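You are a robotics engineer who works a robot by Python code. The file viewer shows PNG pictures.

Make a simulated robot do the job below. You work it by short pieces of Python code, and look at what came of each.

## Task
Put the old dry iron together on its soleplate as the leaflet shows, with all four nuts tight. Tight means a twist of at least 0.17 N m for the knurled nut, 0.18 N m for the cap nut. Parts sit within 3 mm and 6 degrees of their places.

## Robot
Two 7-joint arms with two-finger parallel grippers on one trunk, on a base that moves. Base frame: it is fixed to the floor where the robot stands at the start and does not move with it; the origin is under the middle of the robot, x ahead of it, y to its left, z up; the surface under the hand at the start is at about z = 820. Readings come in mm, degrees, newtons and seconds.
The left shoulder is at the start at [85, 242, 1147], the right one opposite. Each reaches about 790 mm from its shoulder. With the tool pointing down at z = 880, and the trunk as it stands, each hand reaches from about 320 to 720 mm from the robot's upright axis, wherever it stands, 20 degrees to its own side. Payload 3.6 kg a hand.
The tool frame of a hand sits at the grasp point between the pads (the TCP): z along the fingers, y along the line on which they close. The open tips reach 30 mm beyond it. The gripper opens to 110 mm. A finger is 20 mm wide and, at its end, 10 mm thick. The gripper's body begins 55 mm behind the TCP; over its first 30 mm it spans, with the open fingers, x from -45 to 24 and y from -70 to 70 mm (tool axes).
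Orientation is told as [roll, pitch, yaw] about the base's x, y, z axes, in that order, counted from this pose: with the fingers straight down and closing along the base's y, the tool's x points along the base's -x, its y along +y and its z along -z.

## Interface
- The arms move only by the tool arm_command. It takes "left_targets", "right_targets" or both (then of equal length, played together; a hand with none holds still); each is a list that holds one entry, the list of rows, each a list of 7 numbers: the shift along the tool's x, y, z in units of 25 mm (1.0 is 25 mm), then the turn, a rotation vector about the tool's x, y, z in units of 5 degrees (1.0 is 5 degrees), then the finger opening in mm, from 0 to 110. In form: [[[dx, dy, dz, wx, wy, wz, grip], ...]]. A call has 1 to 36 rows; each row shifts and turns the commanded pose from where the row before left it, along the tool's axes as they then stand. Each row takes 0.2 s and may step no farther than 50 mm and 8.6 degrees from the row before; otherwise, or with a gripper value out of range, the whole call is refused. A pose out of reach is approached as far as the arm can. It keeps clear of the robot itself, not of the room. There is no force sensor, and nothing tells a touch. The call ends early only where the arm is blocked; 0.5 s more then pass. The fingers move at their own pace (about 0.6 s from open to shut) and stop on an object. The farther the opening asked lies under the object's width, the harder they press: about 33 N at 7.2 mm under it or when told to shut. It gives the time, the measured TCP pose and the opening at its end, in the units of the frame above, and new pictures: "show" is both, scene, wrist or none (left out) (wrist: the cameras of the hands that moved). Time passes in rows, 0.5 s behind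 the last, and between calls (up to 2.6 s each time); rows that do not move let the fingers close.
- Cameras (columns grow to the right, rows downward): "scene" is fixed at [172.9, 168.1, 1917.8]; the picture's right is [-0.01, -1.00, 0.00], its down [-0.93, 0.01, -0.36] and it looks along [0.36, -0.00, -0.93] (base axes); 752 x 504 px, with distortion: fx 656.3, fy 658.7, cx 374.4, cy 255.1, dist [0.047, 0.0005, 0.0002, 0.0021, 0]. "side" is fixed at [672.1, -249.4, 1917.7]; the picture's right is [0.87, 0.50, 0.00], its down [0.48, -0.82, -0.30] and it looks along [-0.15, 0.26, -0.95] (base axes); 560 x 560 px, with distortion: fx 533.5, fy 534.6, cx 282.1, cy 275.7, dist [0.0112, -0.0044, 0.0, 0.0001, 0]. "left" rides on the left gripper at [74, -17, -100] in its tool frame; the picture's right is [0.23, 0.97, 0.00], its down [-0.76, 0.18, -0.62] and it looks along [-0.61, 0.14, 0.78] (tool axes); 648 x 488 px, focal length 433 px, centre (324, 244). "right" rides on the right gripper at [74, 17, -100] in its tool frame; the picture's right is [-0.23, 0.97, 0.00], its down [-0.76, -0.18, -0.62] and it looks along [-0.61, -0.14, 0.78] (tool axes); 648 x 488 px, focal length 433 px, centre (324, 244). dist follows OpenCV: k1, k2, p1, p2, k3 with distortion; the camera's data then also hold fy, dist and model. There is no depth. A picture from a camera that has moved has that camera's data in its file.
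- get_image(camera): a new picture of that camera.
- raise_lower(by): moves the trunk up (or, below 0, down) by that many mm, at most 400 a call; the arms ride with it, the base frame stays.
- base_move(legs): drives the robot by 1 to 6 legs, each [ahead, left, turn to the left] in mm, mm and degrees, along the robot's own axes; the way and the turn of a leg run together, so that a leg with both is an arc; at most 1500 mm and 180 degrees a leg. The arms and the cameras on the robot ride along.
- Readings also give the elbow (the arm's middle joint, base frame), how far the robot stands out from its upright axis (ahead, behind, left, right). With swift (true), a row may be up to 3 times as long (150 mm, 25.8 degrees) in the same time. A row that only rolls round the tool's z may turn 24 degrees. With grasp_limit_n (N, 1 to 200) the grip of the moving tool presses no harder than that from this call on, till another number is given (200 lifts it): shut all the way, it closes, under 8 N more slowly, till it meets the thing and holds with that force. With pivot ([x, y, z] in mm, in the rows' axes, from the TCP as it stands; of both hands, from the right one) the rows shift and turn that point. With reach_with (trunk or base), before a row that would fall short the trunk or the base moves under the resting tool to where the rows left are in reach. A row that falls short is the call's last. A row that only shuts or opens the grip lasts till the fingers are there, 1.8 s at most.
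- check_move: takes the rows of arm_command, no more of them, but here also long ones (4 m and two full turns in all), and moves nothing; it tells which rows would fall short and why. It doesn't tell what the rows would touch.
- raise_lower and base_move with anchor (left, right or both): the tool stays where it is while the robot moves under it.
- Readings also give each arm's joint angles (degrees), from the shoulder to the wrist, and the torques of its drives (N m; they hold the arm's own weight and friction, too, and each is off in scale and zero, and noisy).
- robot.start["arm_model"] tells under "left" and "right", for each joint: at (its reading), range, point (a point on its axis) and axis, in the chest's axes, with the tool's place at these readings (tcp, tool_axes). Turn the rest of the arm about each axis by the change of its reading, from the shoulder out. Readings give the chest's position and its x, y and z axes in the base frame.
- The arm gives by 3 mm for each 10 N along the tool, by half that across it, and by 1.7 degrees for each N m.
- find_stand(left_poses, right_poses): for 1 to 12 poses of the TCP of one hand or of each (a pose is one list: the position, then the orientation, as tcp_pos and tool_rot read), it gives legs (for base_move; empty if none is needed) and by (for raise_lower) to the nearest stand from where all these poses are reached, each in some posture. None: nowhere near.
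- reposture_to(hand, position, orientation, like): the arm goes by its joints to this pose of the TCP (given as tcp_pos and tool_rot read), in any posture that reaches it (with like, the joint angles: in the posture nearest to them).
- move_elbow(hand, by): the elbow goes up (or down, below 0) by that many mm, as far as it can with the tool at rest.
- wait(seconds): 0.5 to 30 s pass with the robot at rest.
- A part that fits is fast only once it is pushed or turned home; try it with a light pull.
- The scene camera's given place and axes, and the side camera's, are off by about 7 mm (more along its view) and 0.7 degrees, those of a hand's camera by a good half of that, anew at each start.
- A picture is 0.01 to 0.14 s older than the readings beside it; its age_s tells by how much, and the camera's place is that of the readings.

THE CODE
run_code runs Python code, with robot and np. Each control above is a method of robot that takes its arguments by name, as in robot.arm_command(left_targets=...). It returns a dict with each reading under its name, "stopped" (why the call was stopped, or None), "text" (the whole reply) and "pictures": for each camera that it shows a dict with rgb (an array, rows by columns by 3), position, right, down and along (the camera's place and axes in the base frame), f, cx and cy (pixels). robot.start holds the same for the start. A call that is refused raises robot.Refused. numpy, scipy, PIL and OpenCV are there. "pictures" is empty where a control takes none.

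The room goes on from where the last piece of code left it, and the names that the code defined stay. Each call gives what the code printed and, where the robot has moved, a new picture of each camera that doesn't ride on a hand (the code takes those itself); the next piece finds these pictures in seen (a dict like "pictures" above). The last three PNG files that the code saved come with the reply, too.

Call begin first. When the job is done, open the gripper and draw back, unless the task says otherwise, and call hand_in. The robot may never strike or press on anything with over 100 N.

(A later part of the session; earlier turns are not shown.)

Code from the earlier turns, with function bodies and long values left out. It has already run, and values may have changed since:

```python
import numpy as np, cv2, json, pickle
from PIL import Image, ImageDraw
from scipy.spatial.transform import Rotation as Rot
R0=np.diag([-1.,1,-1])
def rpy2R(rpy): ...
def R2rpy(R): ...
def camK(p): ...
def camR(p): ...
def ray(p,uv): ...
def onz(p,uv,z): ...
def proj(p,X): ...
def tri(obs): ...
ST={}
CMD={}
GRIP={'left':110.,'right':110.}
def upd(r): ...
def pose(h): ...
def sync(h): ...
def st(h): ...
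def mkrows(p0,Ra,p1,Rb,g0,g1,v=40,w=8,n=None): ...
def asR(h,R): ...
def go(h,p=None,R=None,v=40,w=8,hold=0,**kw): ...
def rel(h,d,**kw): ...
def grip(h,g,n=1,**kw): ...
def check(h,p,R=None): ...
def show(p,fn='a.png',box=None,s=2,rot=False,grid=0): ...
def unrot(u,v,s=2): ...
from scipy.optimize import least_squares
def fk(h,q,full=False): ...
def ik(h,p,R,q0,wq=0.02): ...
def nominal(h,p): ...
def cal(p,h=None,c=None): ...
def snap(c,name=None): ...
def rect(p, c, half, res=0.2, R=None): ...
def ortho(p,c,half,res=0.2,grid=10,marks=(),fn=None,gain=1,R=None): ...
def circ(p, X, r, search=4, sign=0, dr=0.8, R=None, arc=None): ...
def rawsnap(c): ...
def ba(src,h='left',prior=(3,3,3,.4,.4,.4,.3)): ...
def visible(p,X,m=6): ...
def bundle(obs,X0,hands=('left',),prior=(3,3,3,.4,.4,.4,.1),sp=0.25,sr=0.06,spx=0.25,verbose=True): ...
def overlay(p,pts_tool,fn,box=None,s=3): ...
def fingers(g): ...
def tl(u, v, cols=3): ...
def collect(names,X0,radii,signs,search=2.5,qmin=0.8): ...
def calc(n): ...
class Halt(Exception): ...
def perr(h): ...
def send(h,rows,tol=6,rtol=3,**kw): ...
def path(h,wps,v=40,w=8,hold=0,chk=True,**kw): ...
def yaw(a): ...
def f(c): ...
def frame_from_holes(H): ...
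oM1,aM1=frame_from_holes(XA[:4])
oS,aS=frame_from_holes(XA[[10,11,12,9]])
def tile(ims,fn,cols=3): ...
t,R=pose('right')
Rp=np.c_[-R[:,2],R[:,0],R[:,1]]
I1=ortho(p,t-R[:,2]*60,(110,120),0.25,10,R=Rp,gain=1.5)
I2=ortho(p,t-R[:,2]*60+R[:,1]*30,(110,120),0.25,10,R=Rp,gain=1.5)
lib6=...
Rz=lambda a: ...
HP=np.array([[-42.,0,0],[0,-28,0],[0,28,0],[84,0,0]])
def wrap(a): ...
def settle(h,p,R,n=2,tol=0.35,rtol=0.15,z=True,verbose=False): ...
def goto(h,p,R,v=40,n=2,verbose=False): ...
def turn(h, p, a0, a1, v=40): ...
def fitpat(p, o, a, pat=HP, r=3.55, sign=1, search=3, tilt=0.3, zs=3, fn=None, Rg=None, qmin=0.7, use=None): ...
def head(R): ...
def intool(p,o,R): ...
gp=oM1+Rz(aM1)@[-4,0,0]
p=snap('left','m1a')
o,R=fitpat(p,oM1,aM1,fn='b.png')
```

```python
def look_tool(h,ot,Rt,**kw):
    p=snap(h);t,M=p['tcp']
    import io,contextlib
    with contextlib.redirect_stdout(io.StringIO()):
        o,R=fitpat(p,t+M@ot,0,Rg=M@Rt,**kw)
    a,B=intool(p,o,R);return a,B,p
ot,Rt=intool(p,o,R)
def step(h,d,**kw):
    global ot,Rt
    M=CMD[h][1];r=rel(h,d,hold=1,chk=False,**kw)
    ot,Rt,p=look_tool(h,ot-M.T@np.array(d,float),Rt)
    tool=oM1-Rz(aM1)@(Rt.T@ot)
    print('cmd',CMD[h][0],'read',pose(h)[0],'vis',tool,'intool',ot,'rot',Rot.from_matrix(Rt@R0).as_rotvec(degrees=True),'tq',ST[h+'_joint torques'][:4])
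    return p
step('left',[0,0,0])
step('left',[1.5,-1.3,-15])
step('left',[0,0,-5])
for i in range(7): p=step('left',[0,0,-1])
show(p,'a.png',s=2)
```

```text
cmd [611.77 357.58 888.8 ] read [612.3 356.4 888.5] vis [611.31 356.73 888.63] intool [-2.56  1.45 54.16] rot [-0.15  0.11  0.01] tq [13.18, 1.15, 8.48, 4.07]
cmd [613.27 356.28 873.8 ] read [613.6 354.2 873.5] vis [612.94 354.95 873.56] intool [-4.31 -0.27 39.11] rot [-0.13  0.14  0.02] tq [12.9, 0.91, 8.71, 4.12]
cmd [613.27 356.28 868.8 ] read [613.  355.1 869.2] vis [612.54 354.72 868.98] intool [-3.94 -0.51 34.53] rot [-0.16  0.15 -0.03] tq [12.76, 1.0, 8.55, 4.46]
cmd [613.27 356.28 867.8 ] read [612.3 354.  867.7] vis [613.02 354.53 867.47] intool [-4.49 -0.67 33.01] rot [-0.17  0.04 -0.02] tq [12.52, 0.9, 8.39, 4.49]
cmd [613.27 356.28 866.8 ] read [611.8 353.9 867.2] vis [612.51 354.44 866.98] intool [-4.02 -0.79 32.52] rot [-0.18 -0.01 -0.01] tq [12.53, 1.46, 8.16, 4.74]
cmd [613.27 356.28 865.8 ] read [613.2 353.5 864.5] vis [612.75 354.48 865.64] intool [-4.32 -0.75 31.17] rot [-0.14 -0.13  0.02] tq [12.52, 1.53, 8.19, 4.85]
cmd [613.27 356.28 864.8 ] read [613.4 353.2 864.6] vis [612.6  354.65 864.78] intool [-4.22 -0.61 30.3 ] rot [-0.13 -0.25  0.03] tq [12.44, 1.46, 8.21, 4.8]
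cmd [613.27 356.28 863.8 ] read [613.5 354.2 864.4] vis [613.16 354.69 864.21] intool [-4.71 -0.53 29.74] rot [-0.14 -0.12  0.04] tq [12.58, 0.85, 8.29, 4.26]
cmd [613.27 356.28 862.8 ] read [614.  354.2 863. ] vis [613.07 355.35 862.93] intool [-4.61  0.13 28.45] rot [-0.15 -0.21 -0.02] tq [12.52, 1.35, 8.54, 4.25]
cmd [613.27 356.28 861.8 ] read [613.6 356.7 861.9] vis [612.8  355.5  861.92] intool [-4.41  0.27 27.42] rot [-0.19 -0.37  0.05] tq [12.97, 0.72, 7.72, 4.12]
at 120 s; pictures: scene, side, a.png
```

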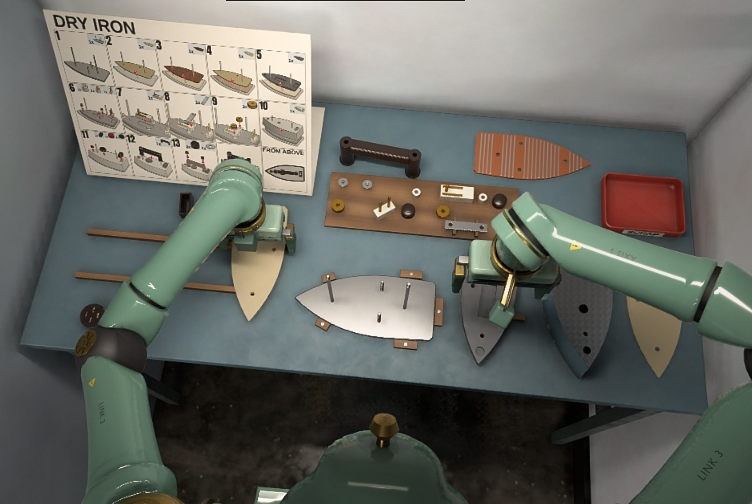

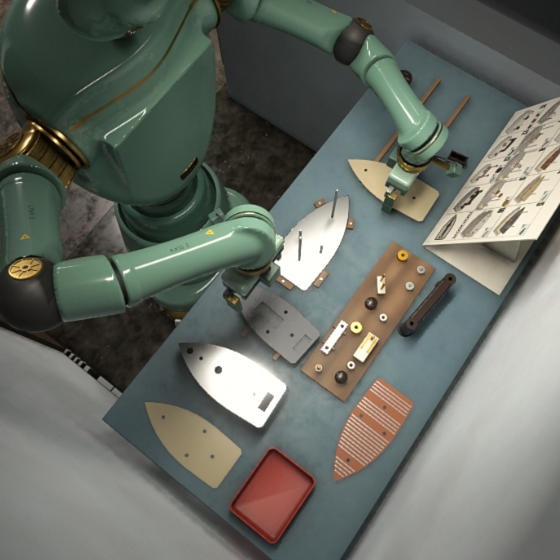

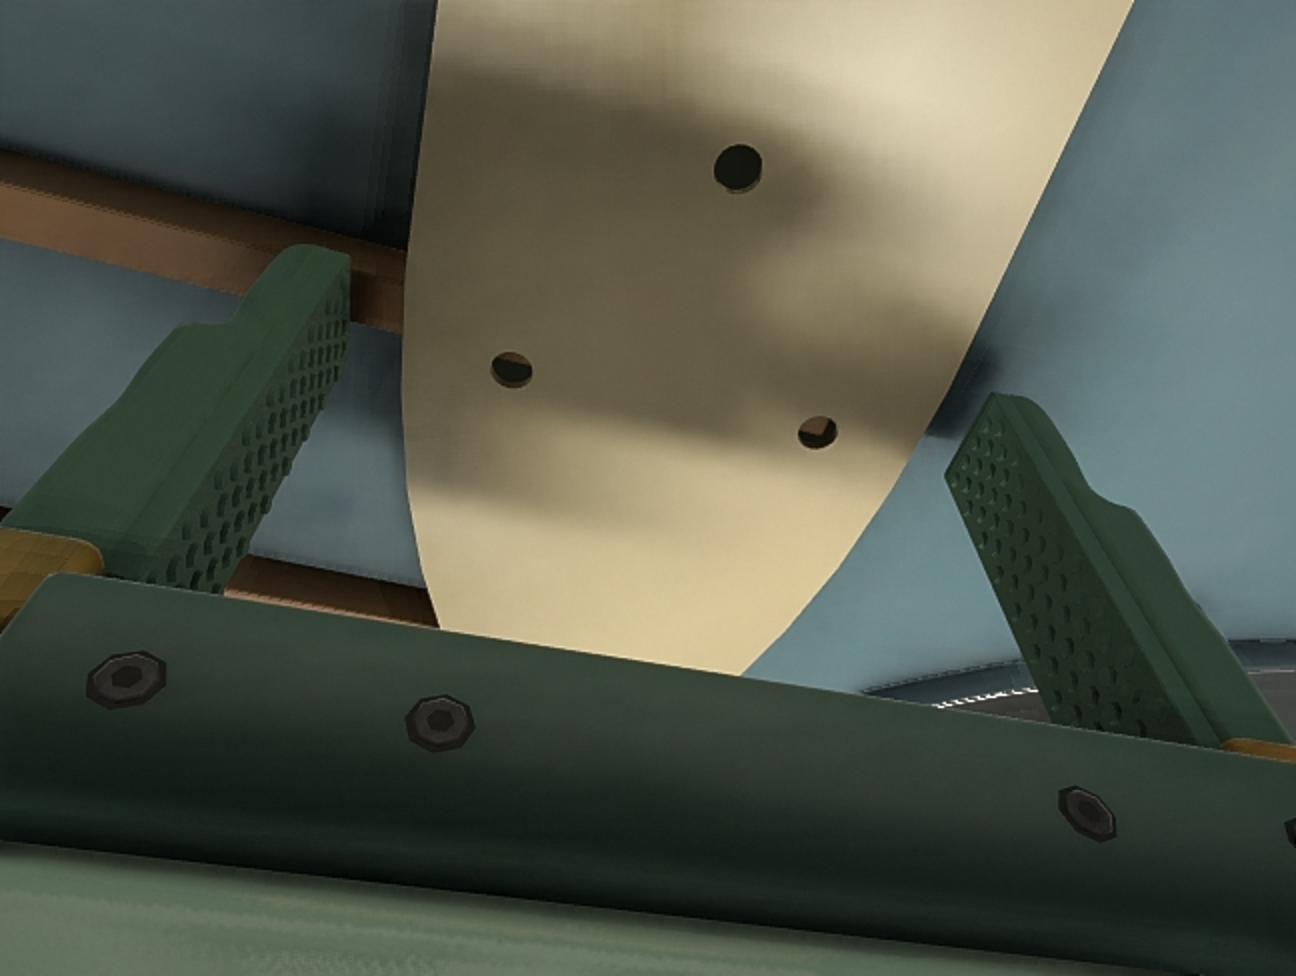

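```python
for i in range(3): p=step('left',[0,0,-0.7])
```

```text
cmd [613.27 356.28 861.1 ] read [613.7 356.7 861.8] vis [612.81 355.57 861.78] intool [-4.52  0.35 27.27] rot [-0.19 -0.6   0.07] tq [10.61, 0.24, 6.48, 4.62]
cmd [613.27 356.28 860.4 ] read [613.6 356.5 861.5] vis [612.88 355.45 861.56] intool [-4.54  0.36 27.05] rot [-0.47 -0.48  0.01] tq [11.22, 0.29, 6.78, 4.34]
cmd [613.27 356.28 859.7 ] read [613.5 356.5 861.4] vis [612.87 355.39 861.47] intool [-4.51  0.35 26.97] rot [-0.58 -0.43 -0.02] tq [10.91, 0.21, 6.45, 4.12]
at 122 s; pictures: scene, side
```

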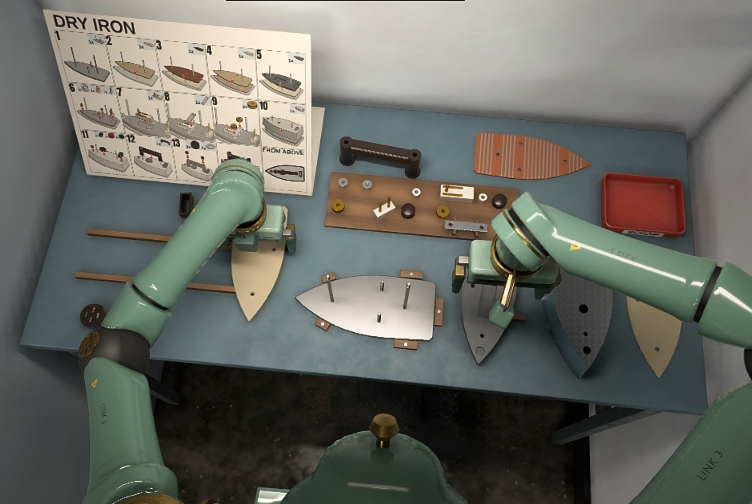

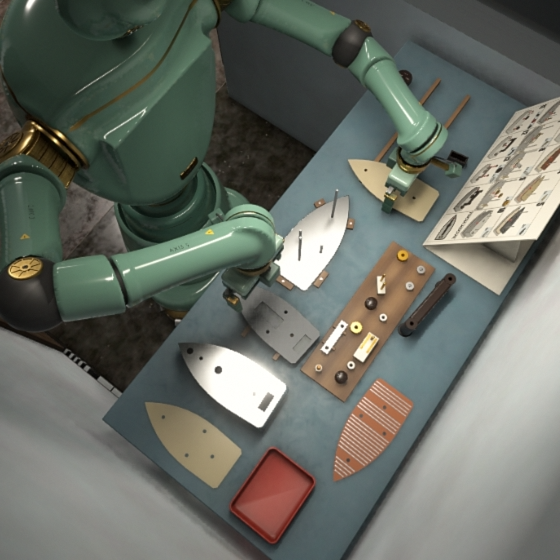

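```python
p=step('left',[0,0,2.2])
r=grip('left',0,1,grasp_limit_n=12);st('left')
ot,Rt,p=look_tool('left',ot,Rt);print(ot,Rot.from_matrix(Rt@R0).as_rotvec(degrees=True))
rel('left',[0,0,20],v=7,hold=1);st('left')
ot,Rt,p=look_tool('left',ot,Rt,tilt=3);print(ot,Rot.from_matrix(Rt@R0).as_rotvec(degrees=True));show(p,'a.png',s=2)
```

```text
cmd [613.27 356.28 861.9 ] read [613.4 356.4 861.5] vis [612.7  355.26 861.51] intool [-4.36  0.21 27.01] rot [-0.56 -0.46 -0.06] tq [11.07, 0.83, 7.62, 4.93]
left t 124.6 pos [614.1, 353.4, 861.4] rot [-0.4, -0.1, 175.9] open 92.9 cmd [613.27 356.28 861.9 ] [  0.    -0.1  176.11] J [64.2, 30.8, -47.6, 82.5, 103.8, -132.2, -94.9]
[-4.33  0.09 27.29] [-0.39 -0.69  0.02]
left t 125.9 pos [612.5, 353.5, 881.7] rot [0.1, -0.2, 175.8] open 92.9 cmd [613.27 356.28 881.9 ] [  0.    -0.1  176.11] J [66.7, 31.9, -48.6, 83.6, 108.2, -134.3, -92.2]
[-4.45  0.11 27.45] [-0.24 -1.47  0.1 ]
at 126 s; pictures: scene, side, a.png
```

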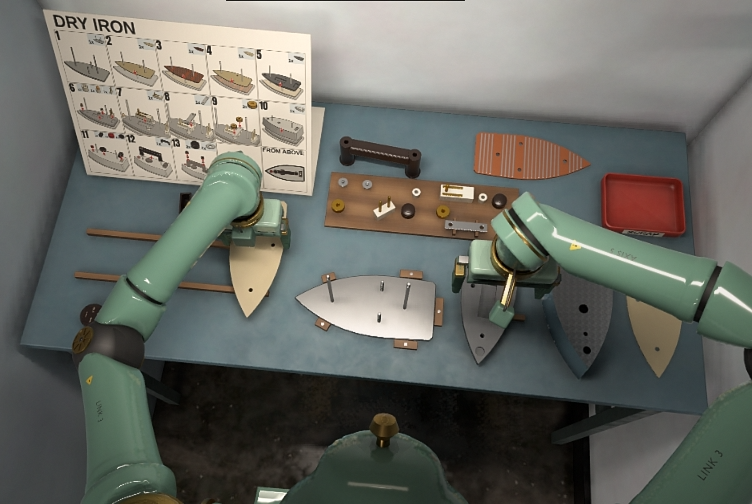

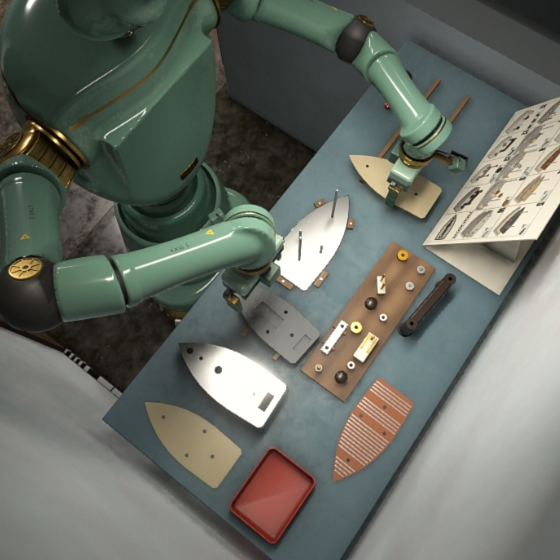

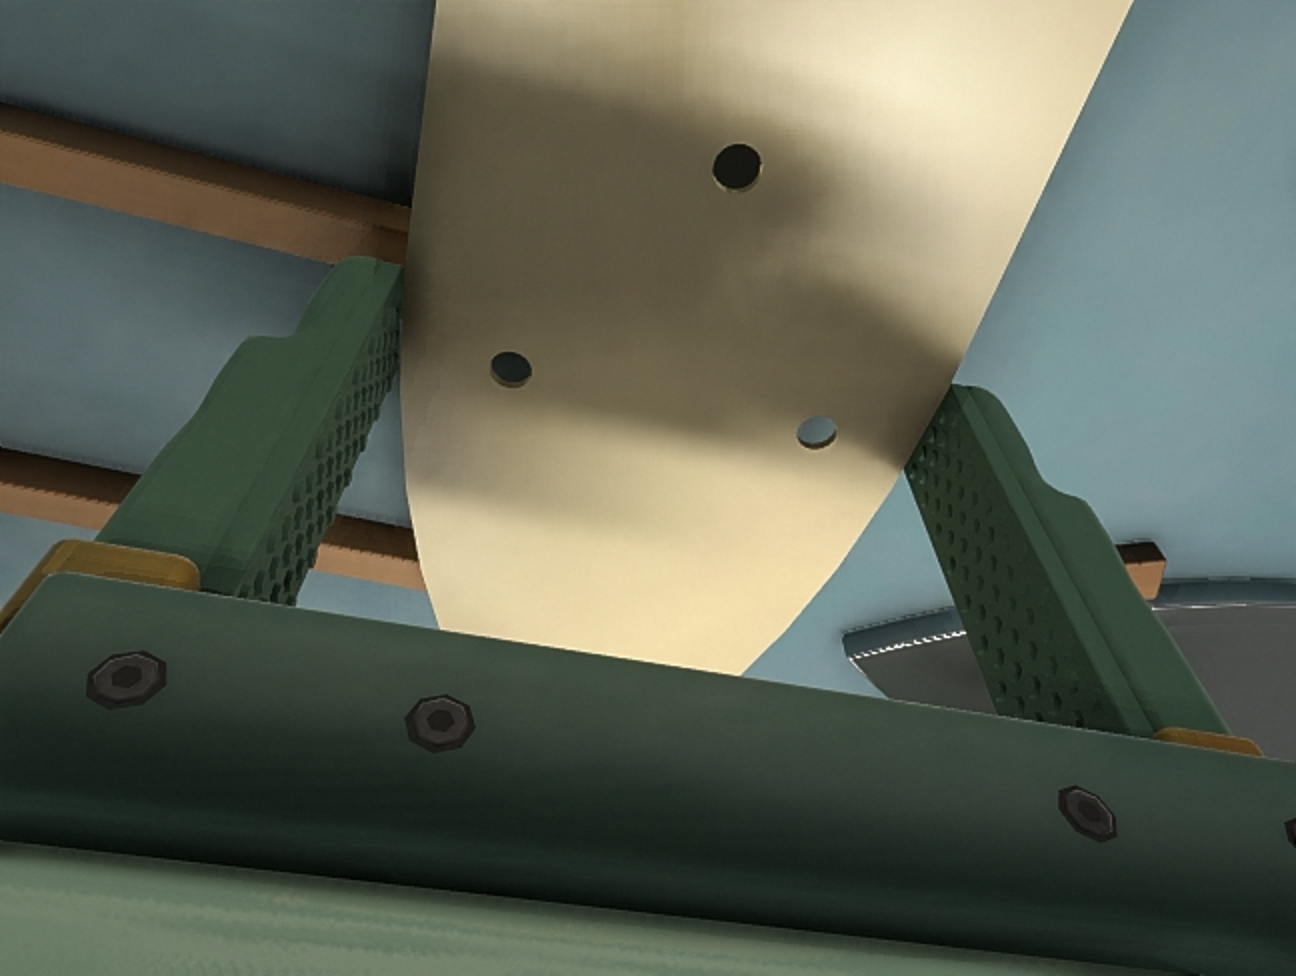

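```python
def rv(Rt): return Rot.from_matrix(Rt@R0).as_rotvec(degrees=True)
for i in range(2):
    upd(robot.wait(seconds=2));ot,Rt,p=look_tool('left',ot,Rt,tilt=3);print(ot,rv(Rt),ST['left_opening'])
rel('left',[0,0,125],v=20,hold=1)
ot,Rt,p=look_tool('left',ot,Rt,tilt=3);print(ot,rv(Rt),ST['left_opening'])
```

```text
[-4.46  0.12 27.45] [-0.27 -1.51  0.09] 92.9
[-4.47  0.13 27.47] [-0.23 -1.55  0.11] 92.9
[-4.77  0.1  27.47] [-0.23 -1.55 -0.04] 92.9
at 132 s; pictures: scene, side
```

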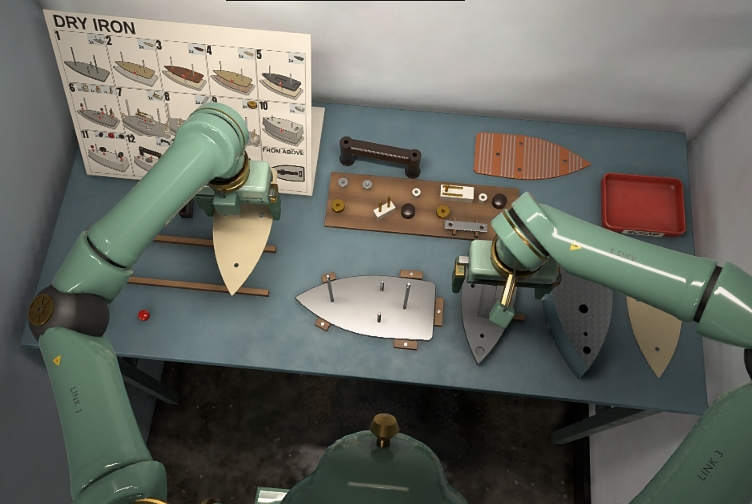

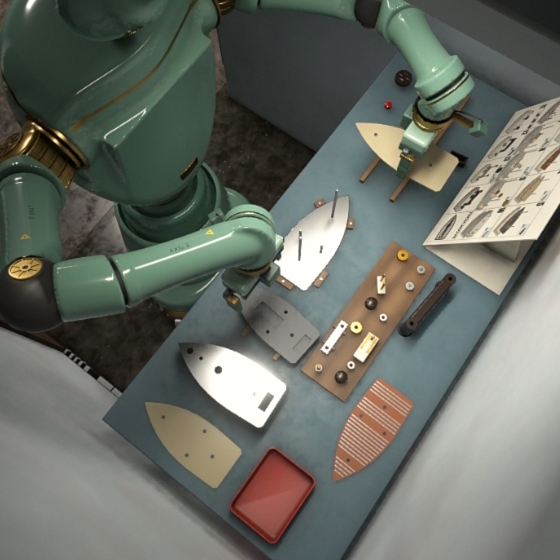

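```python
turn('right',[480,-70,1040],-5,-300);st('right');print(ST['right_elbow'])
go('right',[455,-50,1010],[0,-30,60]);st('right');print(ST['right_elbow'])
def place_pose(o_w,R_w,ot,Rt):
    M=R_w@Rt.T;return o_w-M@ot,M
Rt_l=Rot.from_rotvec([0,-1.0,rv(Rt)[2]],degrees=True).as_matrix()@R0
P,M=place_pose(np.r_[oS[:2],977],Rz(aS),ot,Rt_l);print(P,R2rpy(M))
go('left',[560,250,1015],[0,0,130],v=20,w=5)
go('left',P+[0,0,10],M,v=20,w=5)
goto('left',P,M,v=10,n=1,verbose=True);st('left')
ot,Rt,p=look_tool('left',ot,Rt,tilt=3);print(ot,rv(Rt));show(p,'a.png',s=2)
q=snap('right','mon');show(q,'b.png',s=2,rot=True)
```

```text
right t 140.5 pos [479.3, -69.9, 1041.4] rot [0.5, 0.2, 60.0] open 109.9 cmd [ 480.  -70. 1040.] [ 0.  0. 60.] J [139.4, 38.6, -124.4, 108.5, -89.4, 89.1, 145.7]
[287.2, -276.2, 1297.5]
right t 141.7 pos [454.3, -49.6, 1010.4] rot [0.0, -29.8, 60.0] open 109.9 cmd [ 455.  -50. 1010.] [  0. -30.  60.] J [131.0, 60.4, -119.2, 127.0, -93.0, 58.4, 160.1]
[224.6, -351.9, 1223.1]
[ 503.13  135.29 1004.55] [-0.    1.   83.75]
 err [0.33 1.59 0.25] [ 0.28 -0.23  0.05]
 end [1.23 0.69 1.05] [-0.26  0.43 -0.16]
left t 147.6 pos [501.9, 134.6, 1003.5] rot [-0.4, 0.7, 83.9] open 92.9 cmd [ 503.46  136.87 1004.8 ] [-0.2  0.7 83.8] J [90.6, 11.2, -68.7, 93.6, 134.5, -139.9, -138.2]
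[-4.79  0.3  27.47] [-0.23 -1.55  0.11]
at 148 s; pictures: scene, side, a.png, b.png
```

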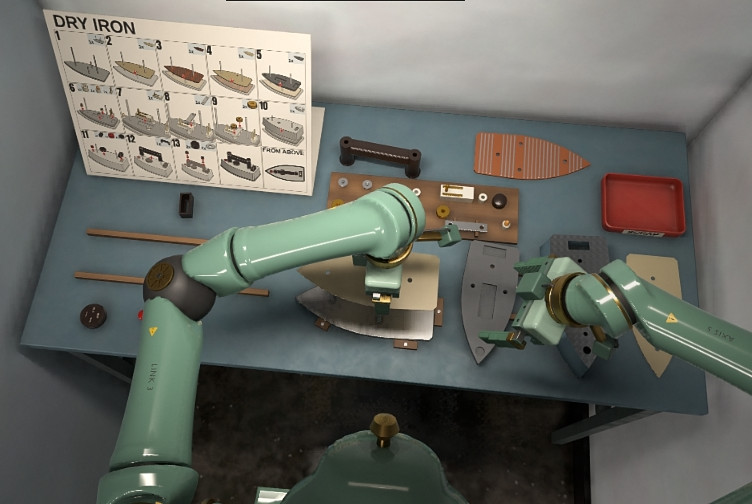

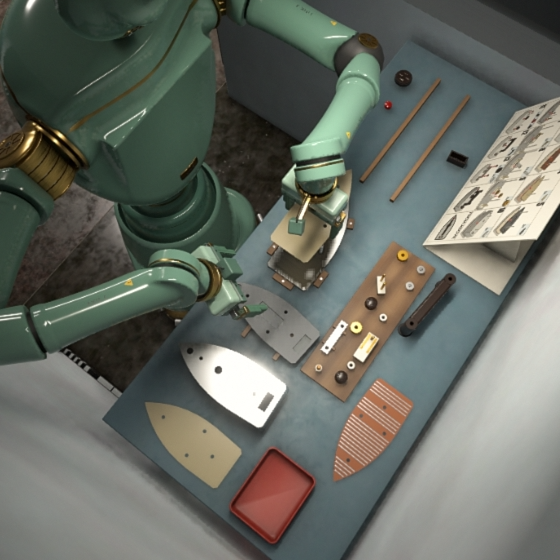

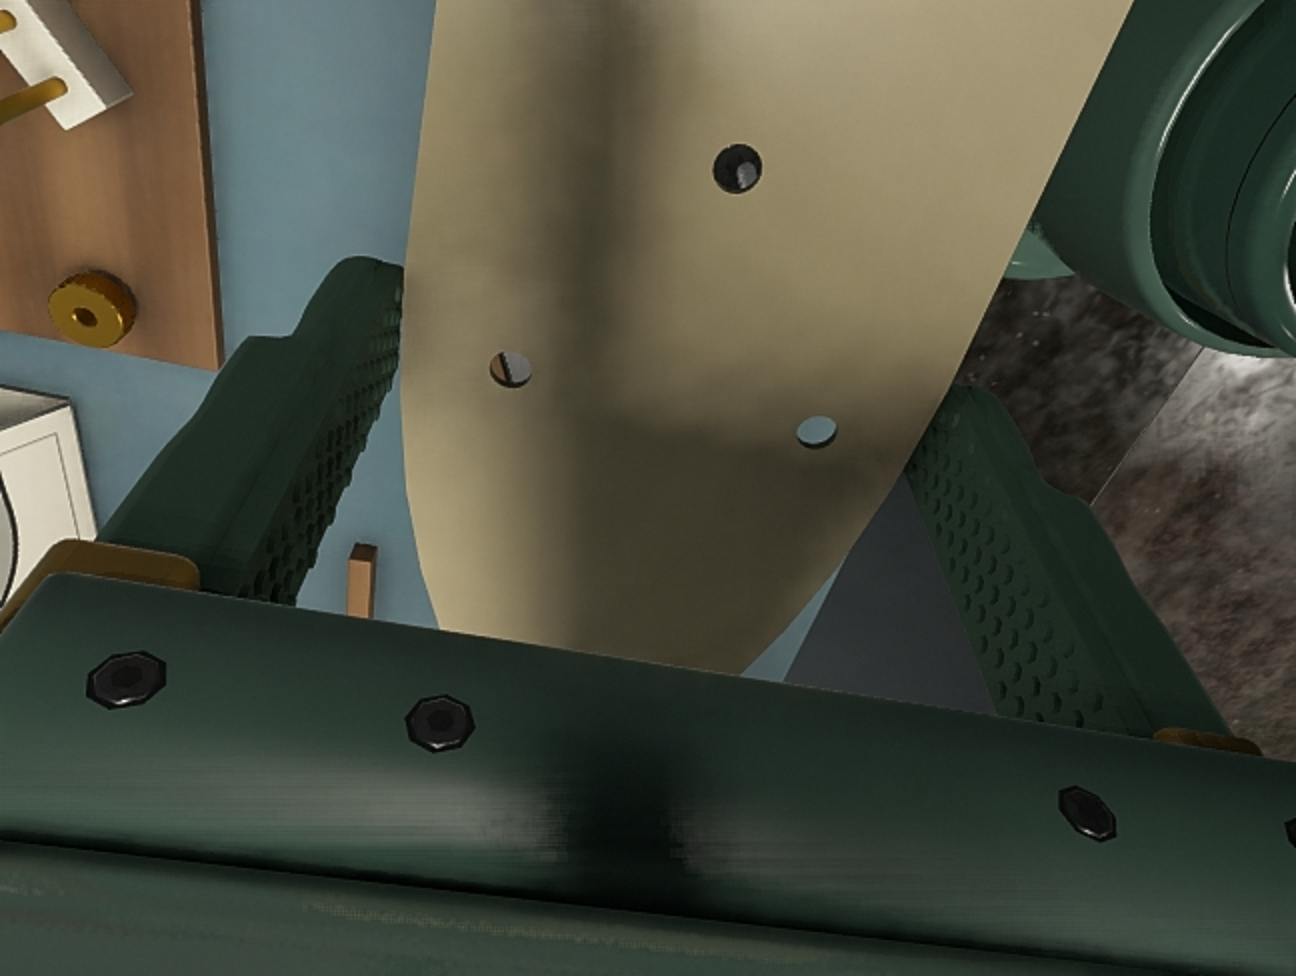

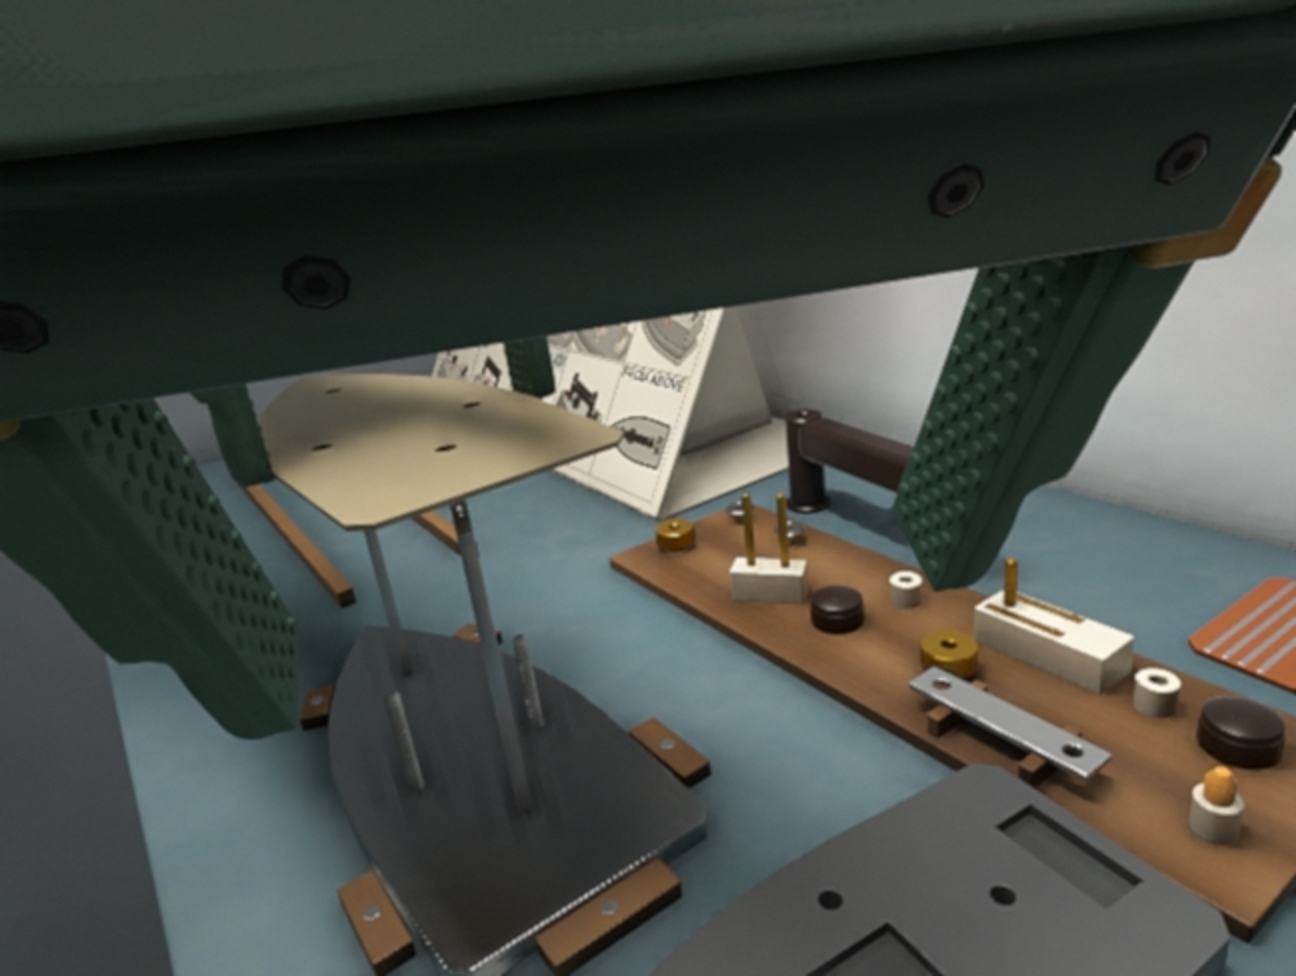

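```python
r=upd(robot.move_elbow(hand='right',by=60));print(ST['right_elbow'],r['stopped']);st('right')
lib7=r'''
def wallgap(P,rad):
    x,y=P[0],P[1]
    return min(y-(-425-0.1*(x-275)),(835-0.093*x)-y,(930+0.1*y)-x)-rad
def predict(h,rows):
    q=np.array(ST[h+'_joint angles'],float);p,R=fk(h,q);gap=1e9;q0=q.copy()
    for r in rows:
        p=p+R@np.array(r[:3])*25;R=R@Rot.from_rotvec(np.array(r[3:6])*5,degrees=True).as_matrix()
        for it in range(3):
            a,B,pts=fk(h,q,True);e=np.r_[p-a,Rot.from_matrix(R@B.T).as_rotvec()*300]
            J=np.zeros((6,7))
            for j in range(7):
                d=np.zeros(7);d[j]=0.1;a2,B2=fk(h,q+d);J[:,j]=np.r_[a2-a,Rot.from_matrix(B2@B.T).as_rotvec()*300]/0.1
            W=np.diag([1,1,1,1,1.5,1.5,3.])
            q=q+W@np.linalg.solve((J@W).T@(J@W)+1e-3*np.eye(7),(J@W).T@e)
        a,B,pts=fk(h,q,True)
        gap=min(gap,wallgap(pts[3],65),wallgap(pts[5],65))
    return gap,q,pts[3]
def path(h,wps,v=40,w=8,hold=0,chk=True,gapmin=25,**kw):
    p0,Ra=CMD[h];rows=[];g=GRIP[h]
    for wp in wps:
        p1=p0 if wp[0] is None else np.array(wp[0],float)
        Rb=Ra if (len(wp)<2 or wp[1] is None) else asR(h,wp[1])
        vv=wp[2] if len(wp)>2 and wp[2] else v
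        rows+=mkrows(p0,Ra,p1,Rb,g,g,vv,w)
        p0,Ra=p1,Rb
    if chk:
        cr=rows
        if len(cr)>36:
            a,A=CMD[h];cr=[];k=max(1,36//len(wps))
            for wp in wps:
                b=a if wp[0] is None else np.array(wp[0],float);B=A if (len(wp)<2 or wp[1] is None) else asR(h,wp[1])
                cr+=mkrows(a,A,b,B,g,g,n=k);a,A=b,B
        t=robot.check_move(**{h+'_targets':[cr]})['text']
        if 'every row is in reach' not in t:
            print('CHECK:',t); raise Halt()
        gap,q,el=predict(h,cr)
        if gap<gapmin and gap<wallgap(ST[h+'_elbow'],65)-2:
            print('WALL: predicted gap %.0f, elbow'%gap,el); raise Halt()
    rows+=[[0,0,0,0,0,0,g]]*hold
    CMD[h]=(p0,Ra)
    return send(h,rows,**kw)
def st(h):
    print(h,'t',ST['t'],'pos',ST[h+'_tcp_pos'],'rot',ST[h+'_tool_rot'],'open',ST[h+'_opening'],'cmd',CMD[h][0],'J',[round(x) for x in ST[h+'_joint angles']],'elbowgap %.0f'%wallgap(ST[h+'_elbow'],65))
'''
open('lib7.py','w').write(lib7); exec(lib7)
STF=np.r_[(oS+Rz(aS)@HP[3])[:2],959.5];STR=np.r_[(oS+Rz(aS)@HP[0])[:2],959.5]
STA=np.r_[(oS+Rz(aS)@HP[1])[:2],875.4];STB=np.r_[(oS+Rz(aS)@HP[2])[:2],875.4]
rel('left',[0.6,0.3,-11],v=5,hold=1);st('left')
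ot,Rt,p=look_tool('left',ot,Rt,tilt=3);print(ot,rv(Rt))
t,M=p['tcp'];ow=t+M@ot;Rw=M@Rt;print('sheet',ow-np.r_[oS[:2],0],head(Rw)-aS,[ow+Rw@m for m in HP[[0,3]]])
I1=ortho(p,STR,8,0.04,2,[(STR[0],STR[1],2)],gain=2)
q=snap('right','mon');o2,R2=fitpat(q,ow,0,Rg=Rw,search=5,qmin=0.3,tilt=2,zs=1)
tile([I1,ortho(q,ow,(140,60),0.4,10,R=Rw)],'a.png',2)
```

```text
[221.9, -328.5, 1283.2] None
right t 148.6 pos [453.4, -50.3, 1009.4] rot [0.2, -29.9, 59.9] open 109.9 cmd [ 455.  -50. 1010.] [  0. -30.  60.] J [148.9, 52.1, -141.5, 127.0, -78.0, 43.0, 158.3]
left t 149.4 pos [503.6, 135.9, 993.6] rot [-0.3, 0.8, 83.8] open 92.9 cmd [504.06 137.17 993.8 ] J [89, 11, -69, 94, 133, -140, -139] elbowgap 324
[-4.79  0.3  27.47] [-0.23 -1.55  0.1 ]
sheet [  0.43   0.74 966.06] -0.08799483300360578 [array([499.32,  98.56, 965.51]), array([513.14, 223.79, 967.17])]
 fit n 4 o [502.7  137.41 965.96] head 86.46 tilt [0.76 0.94] rms 1.27
at 149 s; pictures: scene, side, a.png
```

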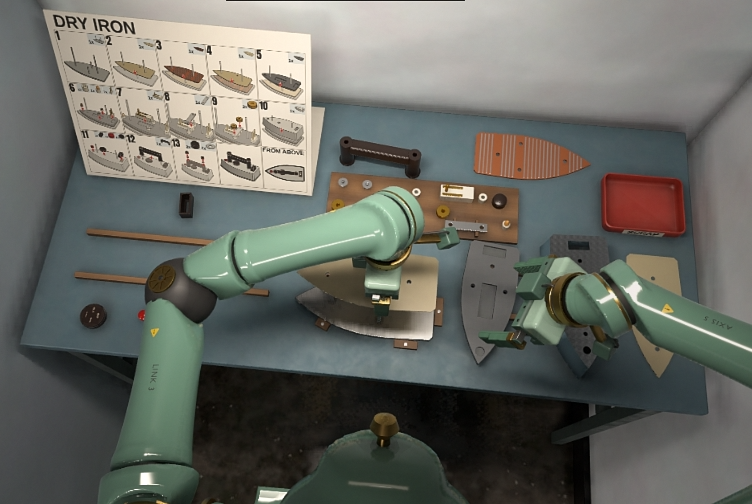

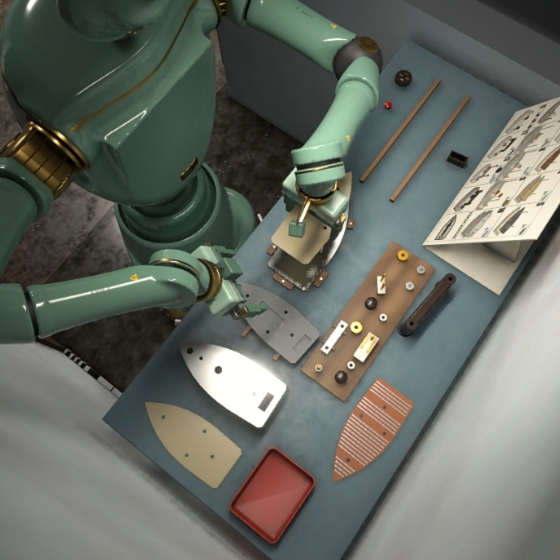

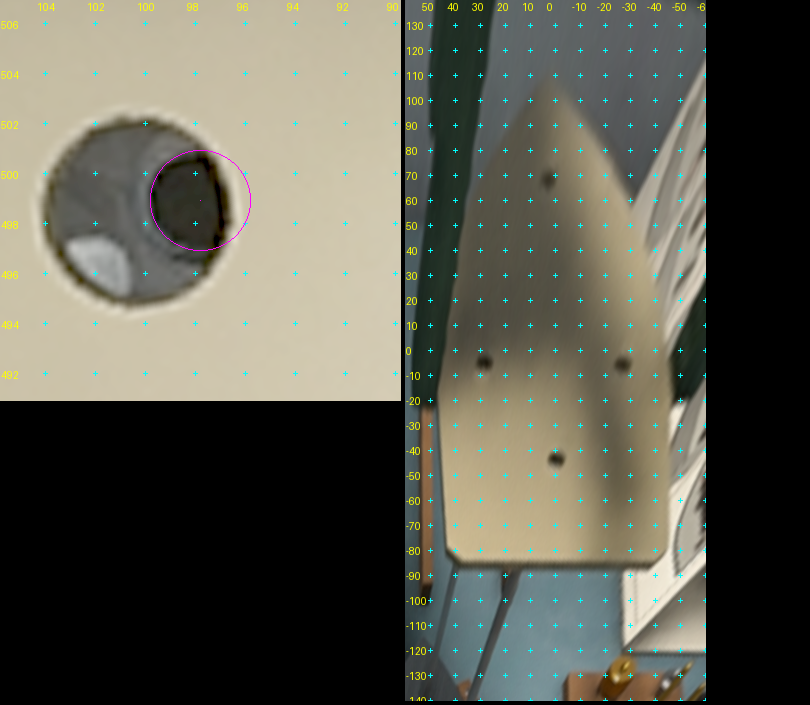

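```python
def held(h,tag='',**kw):
    global ot,Rt
    kw.setdefault('tilt',3)
    ot,Rt,p=look_tool(h,ot,Rt,**kw)
    t,M=p['tcp'];ow=t+M@ot;Rw=M@Rt
    print(tag,'cmdz %.1f'%CMD[h][0][2],'in',ot,rv(Rt),'world',ow-np.r_[oS[:2],0],'%.2f'%wrap(head(Rw)-aS),'open',ST[h+'_opening'],'tq',ST[h+'_joint torques'][:4])
    return p
ims=[]
for d in([-0.5,-0.9,-1.5],[0,0,-2],[0,0,-2],[0,0,-2],[0,0,-3]):
    rel('left',d,v=2,hold=1,chk=False);p=held('left',use=[0,1,2],qmin=0.5)
    ims.append(ortho(p,STR,8,0.05,2,[(STR[0],STR[1],2)],gain=2))
    if abs(ot[2]-27.47)>0.6: break
tile(ims,'a.png',5)
q=snap('right','mon');show(q,'b.png',box=(280,60,600,340),s=4,rot=True)
```

```text
cmdz 992.3 in [-4.88  0.11 27.84] [-0.48 -1.46  0.45] world [ -0.27   0.3  963.59] -0.44 open 92.9 tq [12.68, -1.02, 9.72, 1.93]
 cmdz 990.3 in [-4.4   0.14 27.73] [ 0.07  0.61 -0.02] world [  1.44  -0.58 962.31] 0.02 open 92.9 tq [12.48, -1.12, 9.88, 1.47]
 cmdz 988.3 in [-4.38  0.14 27.69] [ 0.1   0.6  -0.02] world [  1.04  -1.19 960.45] 0.03 open 92.9 tq [13.03, -1.15, 9.55, 1.96]
 cmdz 986.3 in [-4.4   0.13 27.74] [ 0.07  0.62 -0.  ] world [ -0.35  -1.58 958.6 ] 0.01 open 92.9 tq [12.72, -1.15, 9.72, 2.06]
 cmdz 983.3 in [-4.42  0.1  27.67] [0.11 0.6  0.02] world [  0.78  -1.35 953.97] -0.01 open 92.9 tq [12.59, -0.85, 9.59, 2.22]
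at 152 s; pictures: scene, side, a.png, b.png
```

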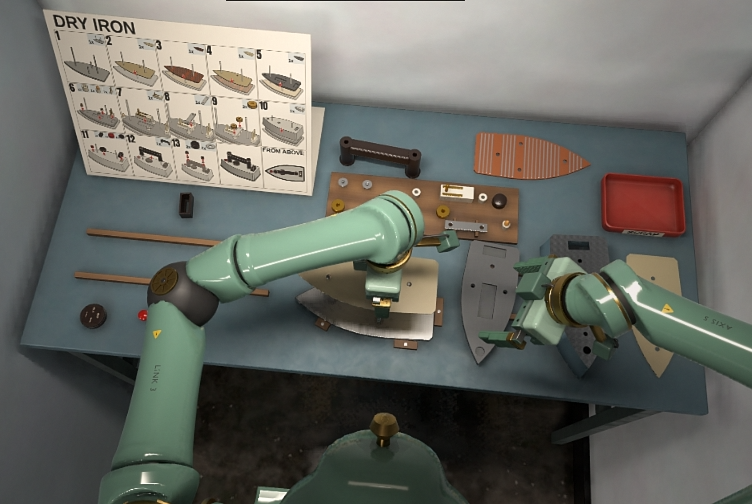

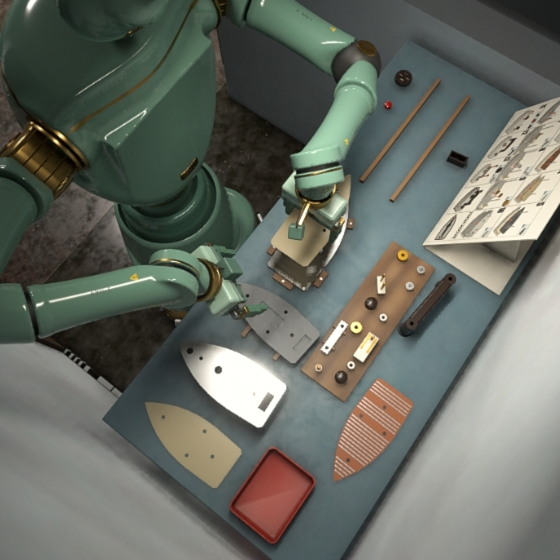

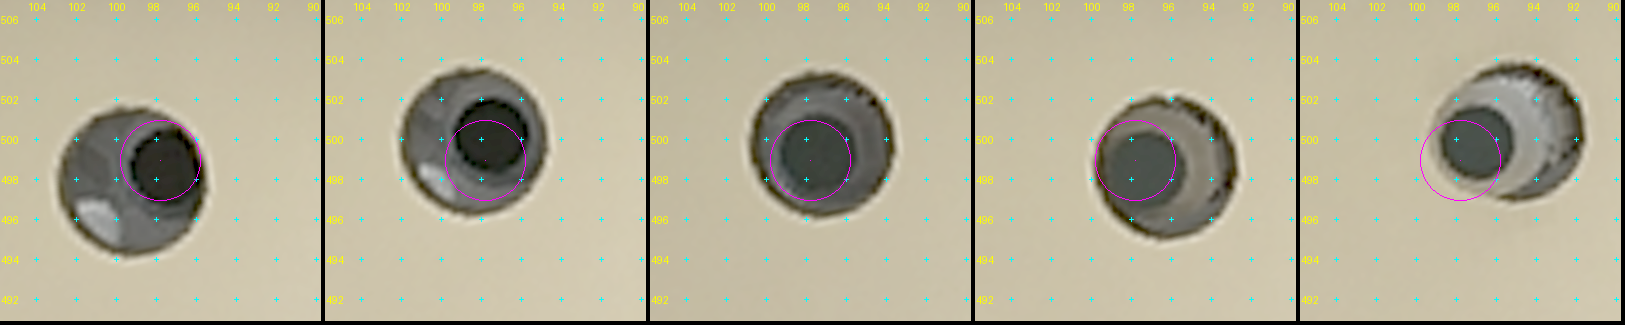

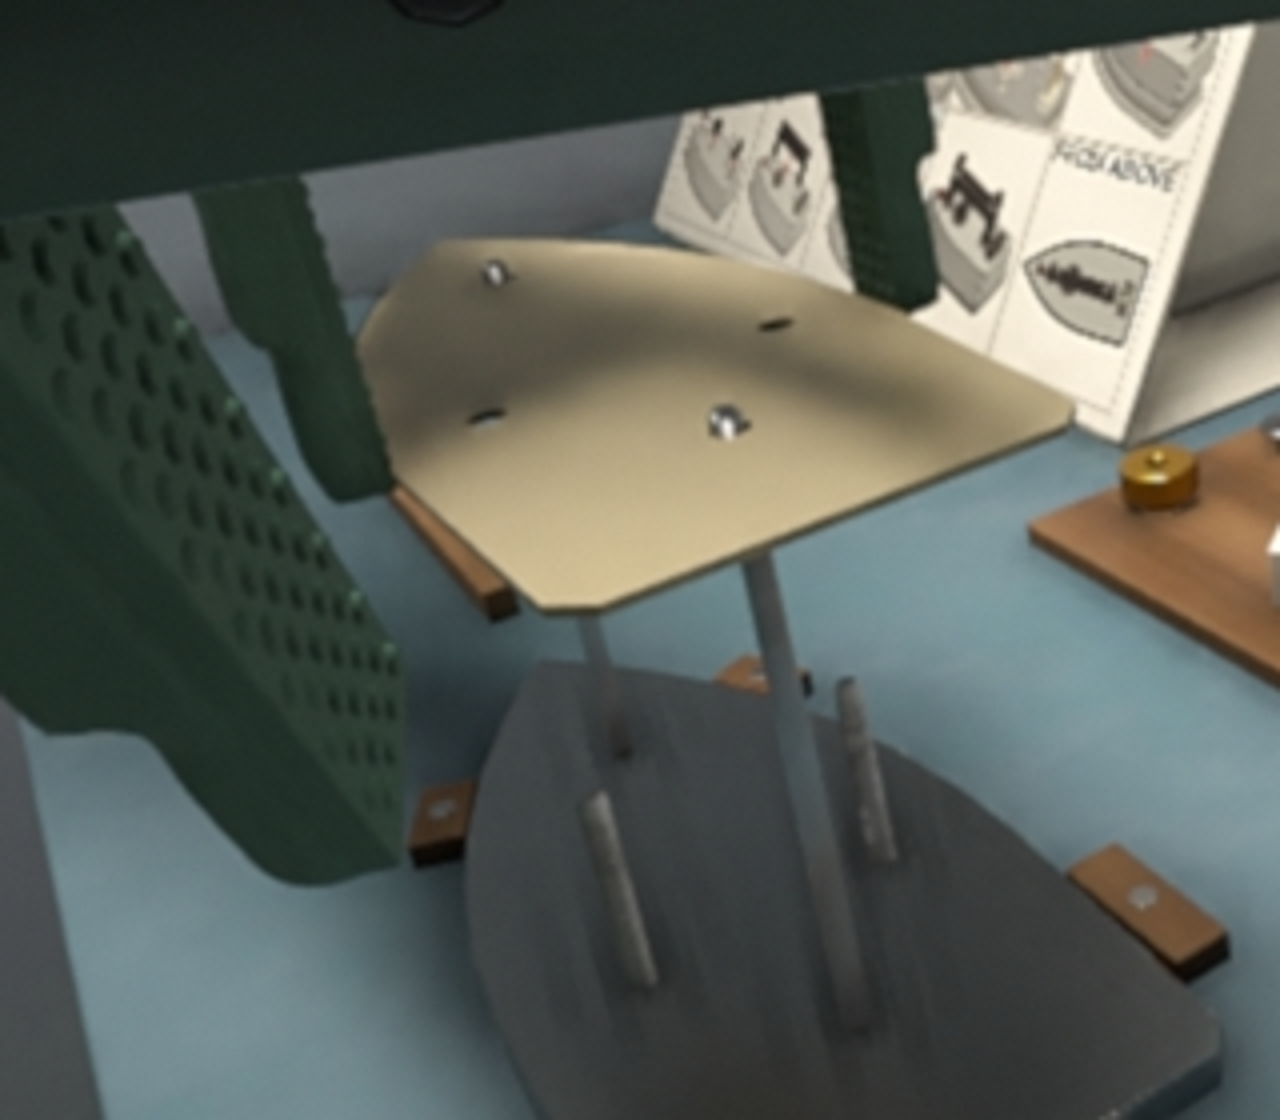

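```python
def stud_seen(p,X):
    Y,rr,q=circ(p,X,2.0,search=2,dr=0.5);return (Y-X)[:2],round(q,2)
def side_only(h,tag=''):
    # the two side holes only (the rear one is hidden by its stud)
    p=snap(h);t,M=p['tcp'];out=[]
    for j in(1,2):
        X=t+M@(ot+Rt@HP[j]);Y,rr,q=circ(p,X,3.55,search=2.5,sign=1);out.append(M.T@(Y-X))
    ow=t+M@ot
    print(tag,'cmdz %.1f'%CMD[h][0][2],'world',ow-np.r_[oS[:2],0],'%.2f'%wrap(head(M@Rt)-aS),'shift',out[0][:2],out[1][:2],'open',ST[h+'_opening'],'tq',ST[h+'_joint torques'][:4])
    return p,np.abs(out).max()
for i in range(5):
    rel('left',[0,0.1,-14.5],v=4,hold=1,chk=False);p,m=side_only('left')
    if visible(p,STR): print('   stud',stud_seen(p,STR))
    if m>0.8: break
tile([ortho(p,X,8,0.05,2,[(X[0],X[1],2)],gain=2) for X in(STA,STB)],'a.png',2);show(p,'b.png',s=2)
```

```text
cmdz 968.8 world [  0.48   0.25 940.07] -0.01 shift [-1.92 -0.14] [-2.7   1.81] open 92.9 tq [12.76, -1.31, 9.4, 2.4]
   stud (array([0.01, 0.37]), np.float64(1.0))
at 154 s; pictures: scene, side, a.png, b.png
```

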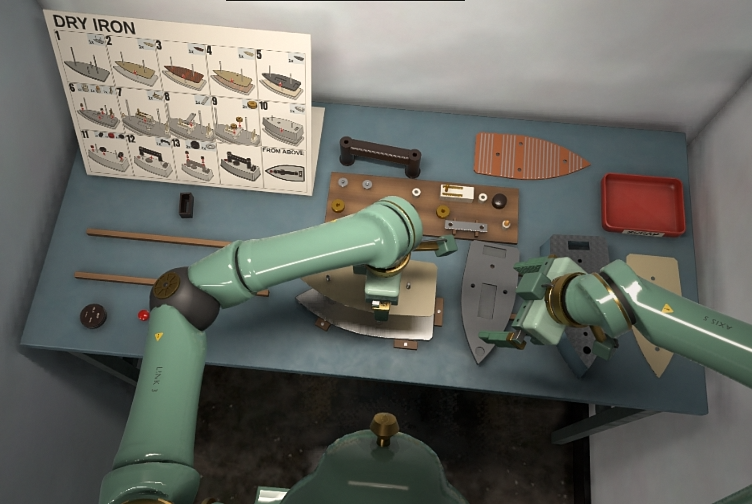

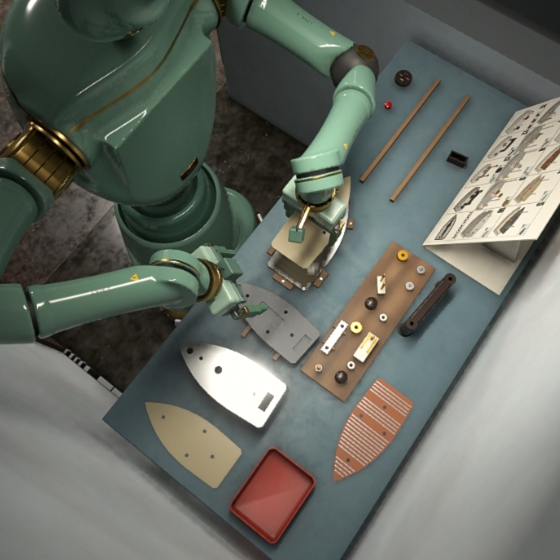

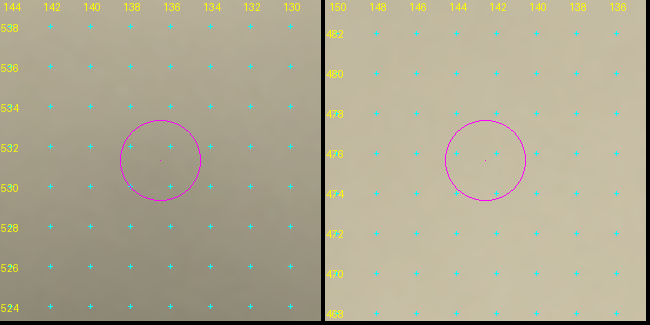

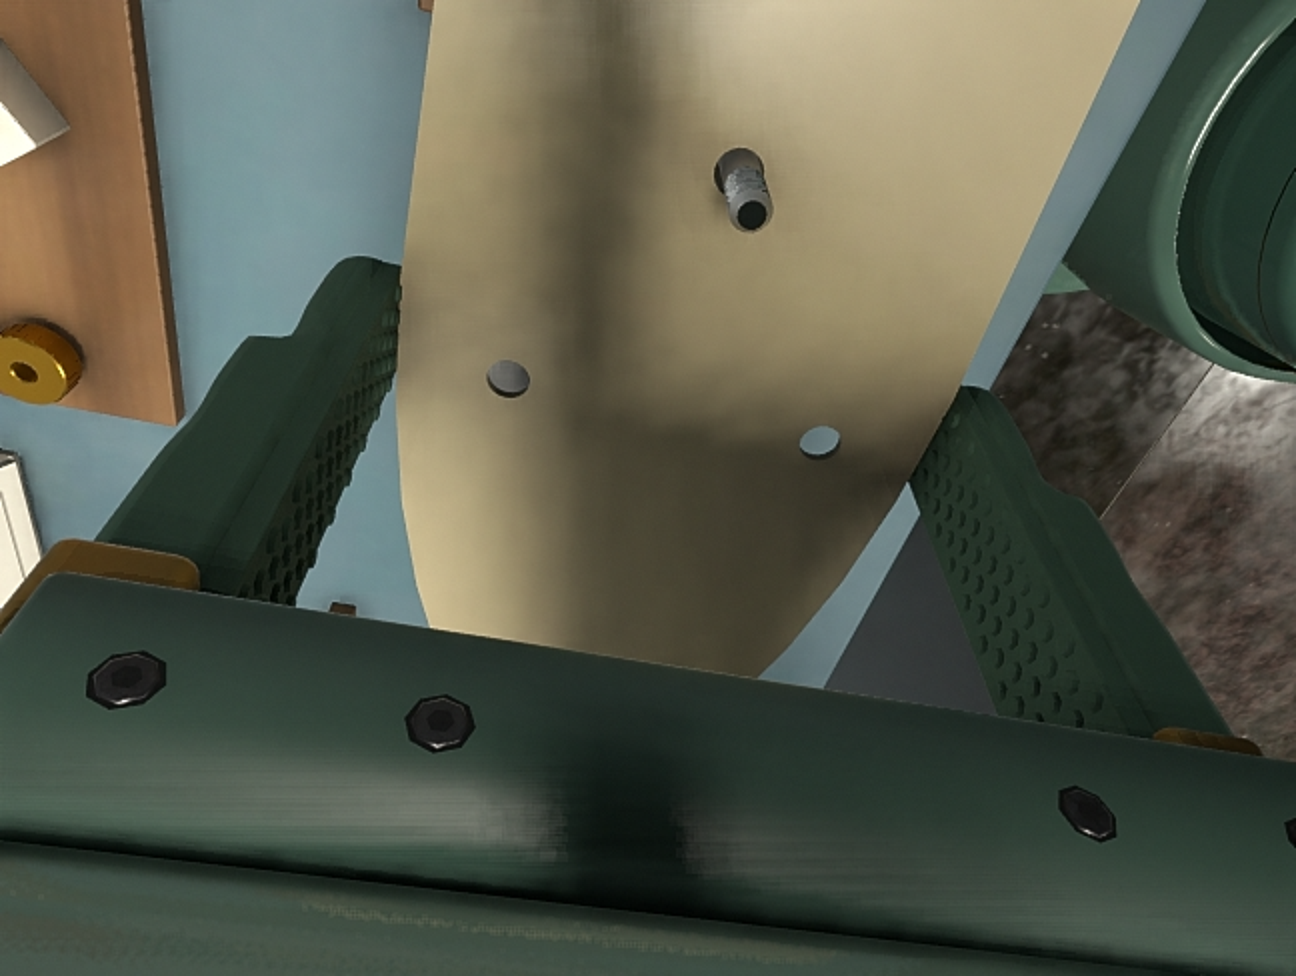

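```python
q=snap('right','mon');show(q,'b.png',box=(280,60,600,340),s=4,rot=True)
t,M=p['tcp']
for dz in(3,4,5):
    o2,R2=fitpat(p,t+M@(ot-[0,0,dz]),0,Rg=M@Rt,use=[0,1,2],qmin=0.4,tilt=5,fn='a.png');a,B=intool(p,o2,R2);print(a,rv(B))
show(p,'c.png',box=(340,60,410,130),s=12)
```

```text
fit n 3 o [503.97 139.69 944.  ] head 83.76 tilt [2.26 1.01] rms 0.00
[-4.25  0.08 23.75] [-1.13 -1.54  0.04]
 fit n 3 o [503.95 139.68 943.98] head 83.76 tilt [2.25 0.96] rms 0.00
[-4.24  0.09 23.76] [-1.09 -1.54  0.04]
 fit n 3 o [503.96 139.68 943.99] head 83.75 tilt [2.23 0.98] rms 0.00
[-4.24  0.09 23.75] [-1.1  -1.51  0.04]
at 154 s; pictures: b.png, a.png, c.png
```

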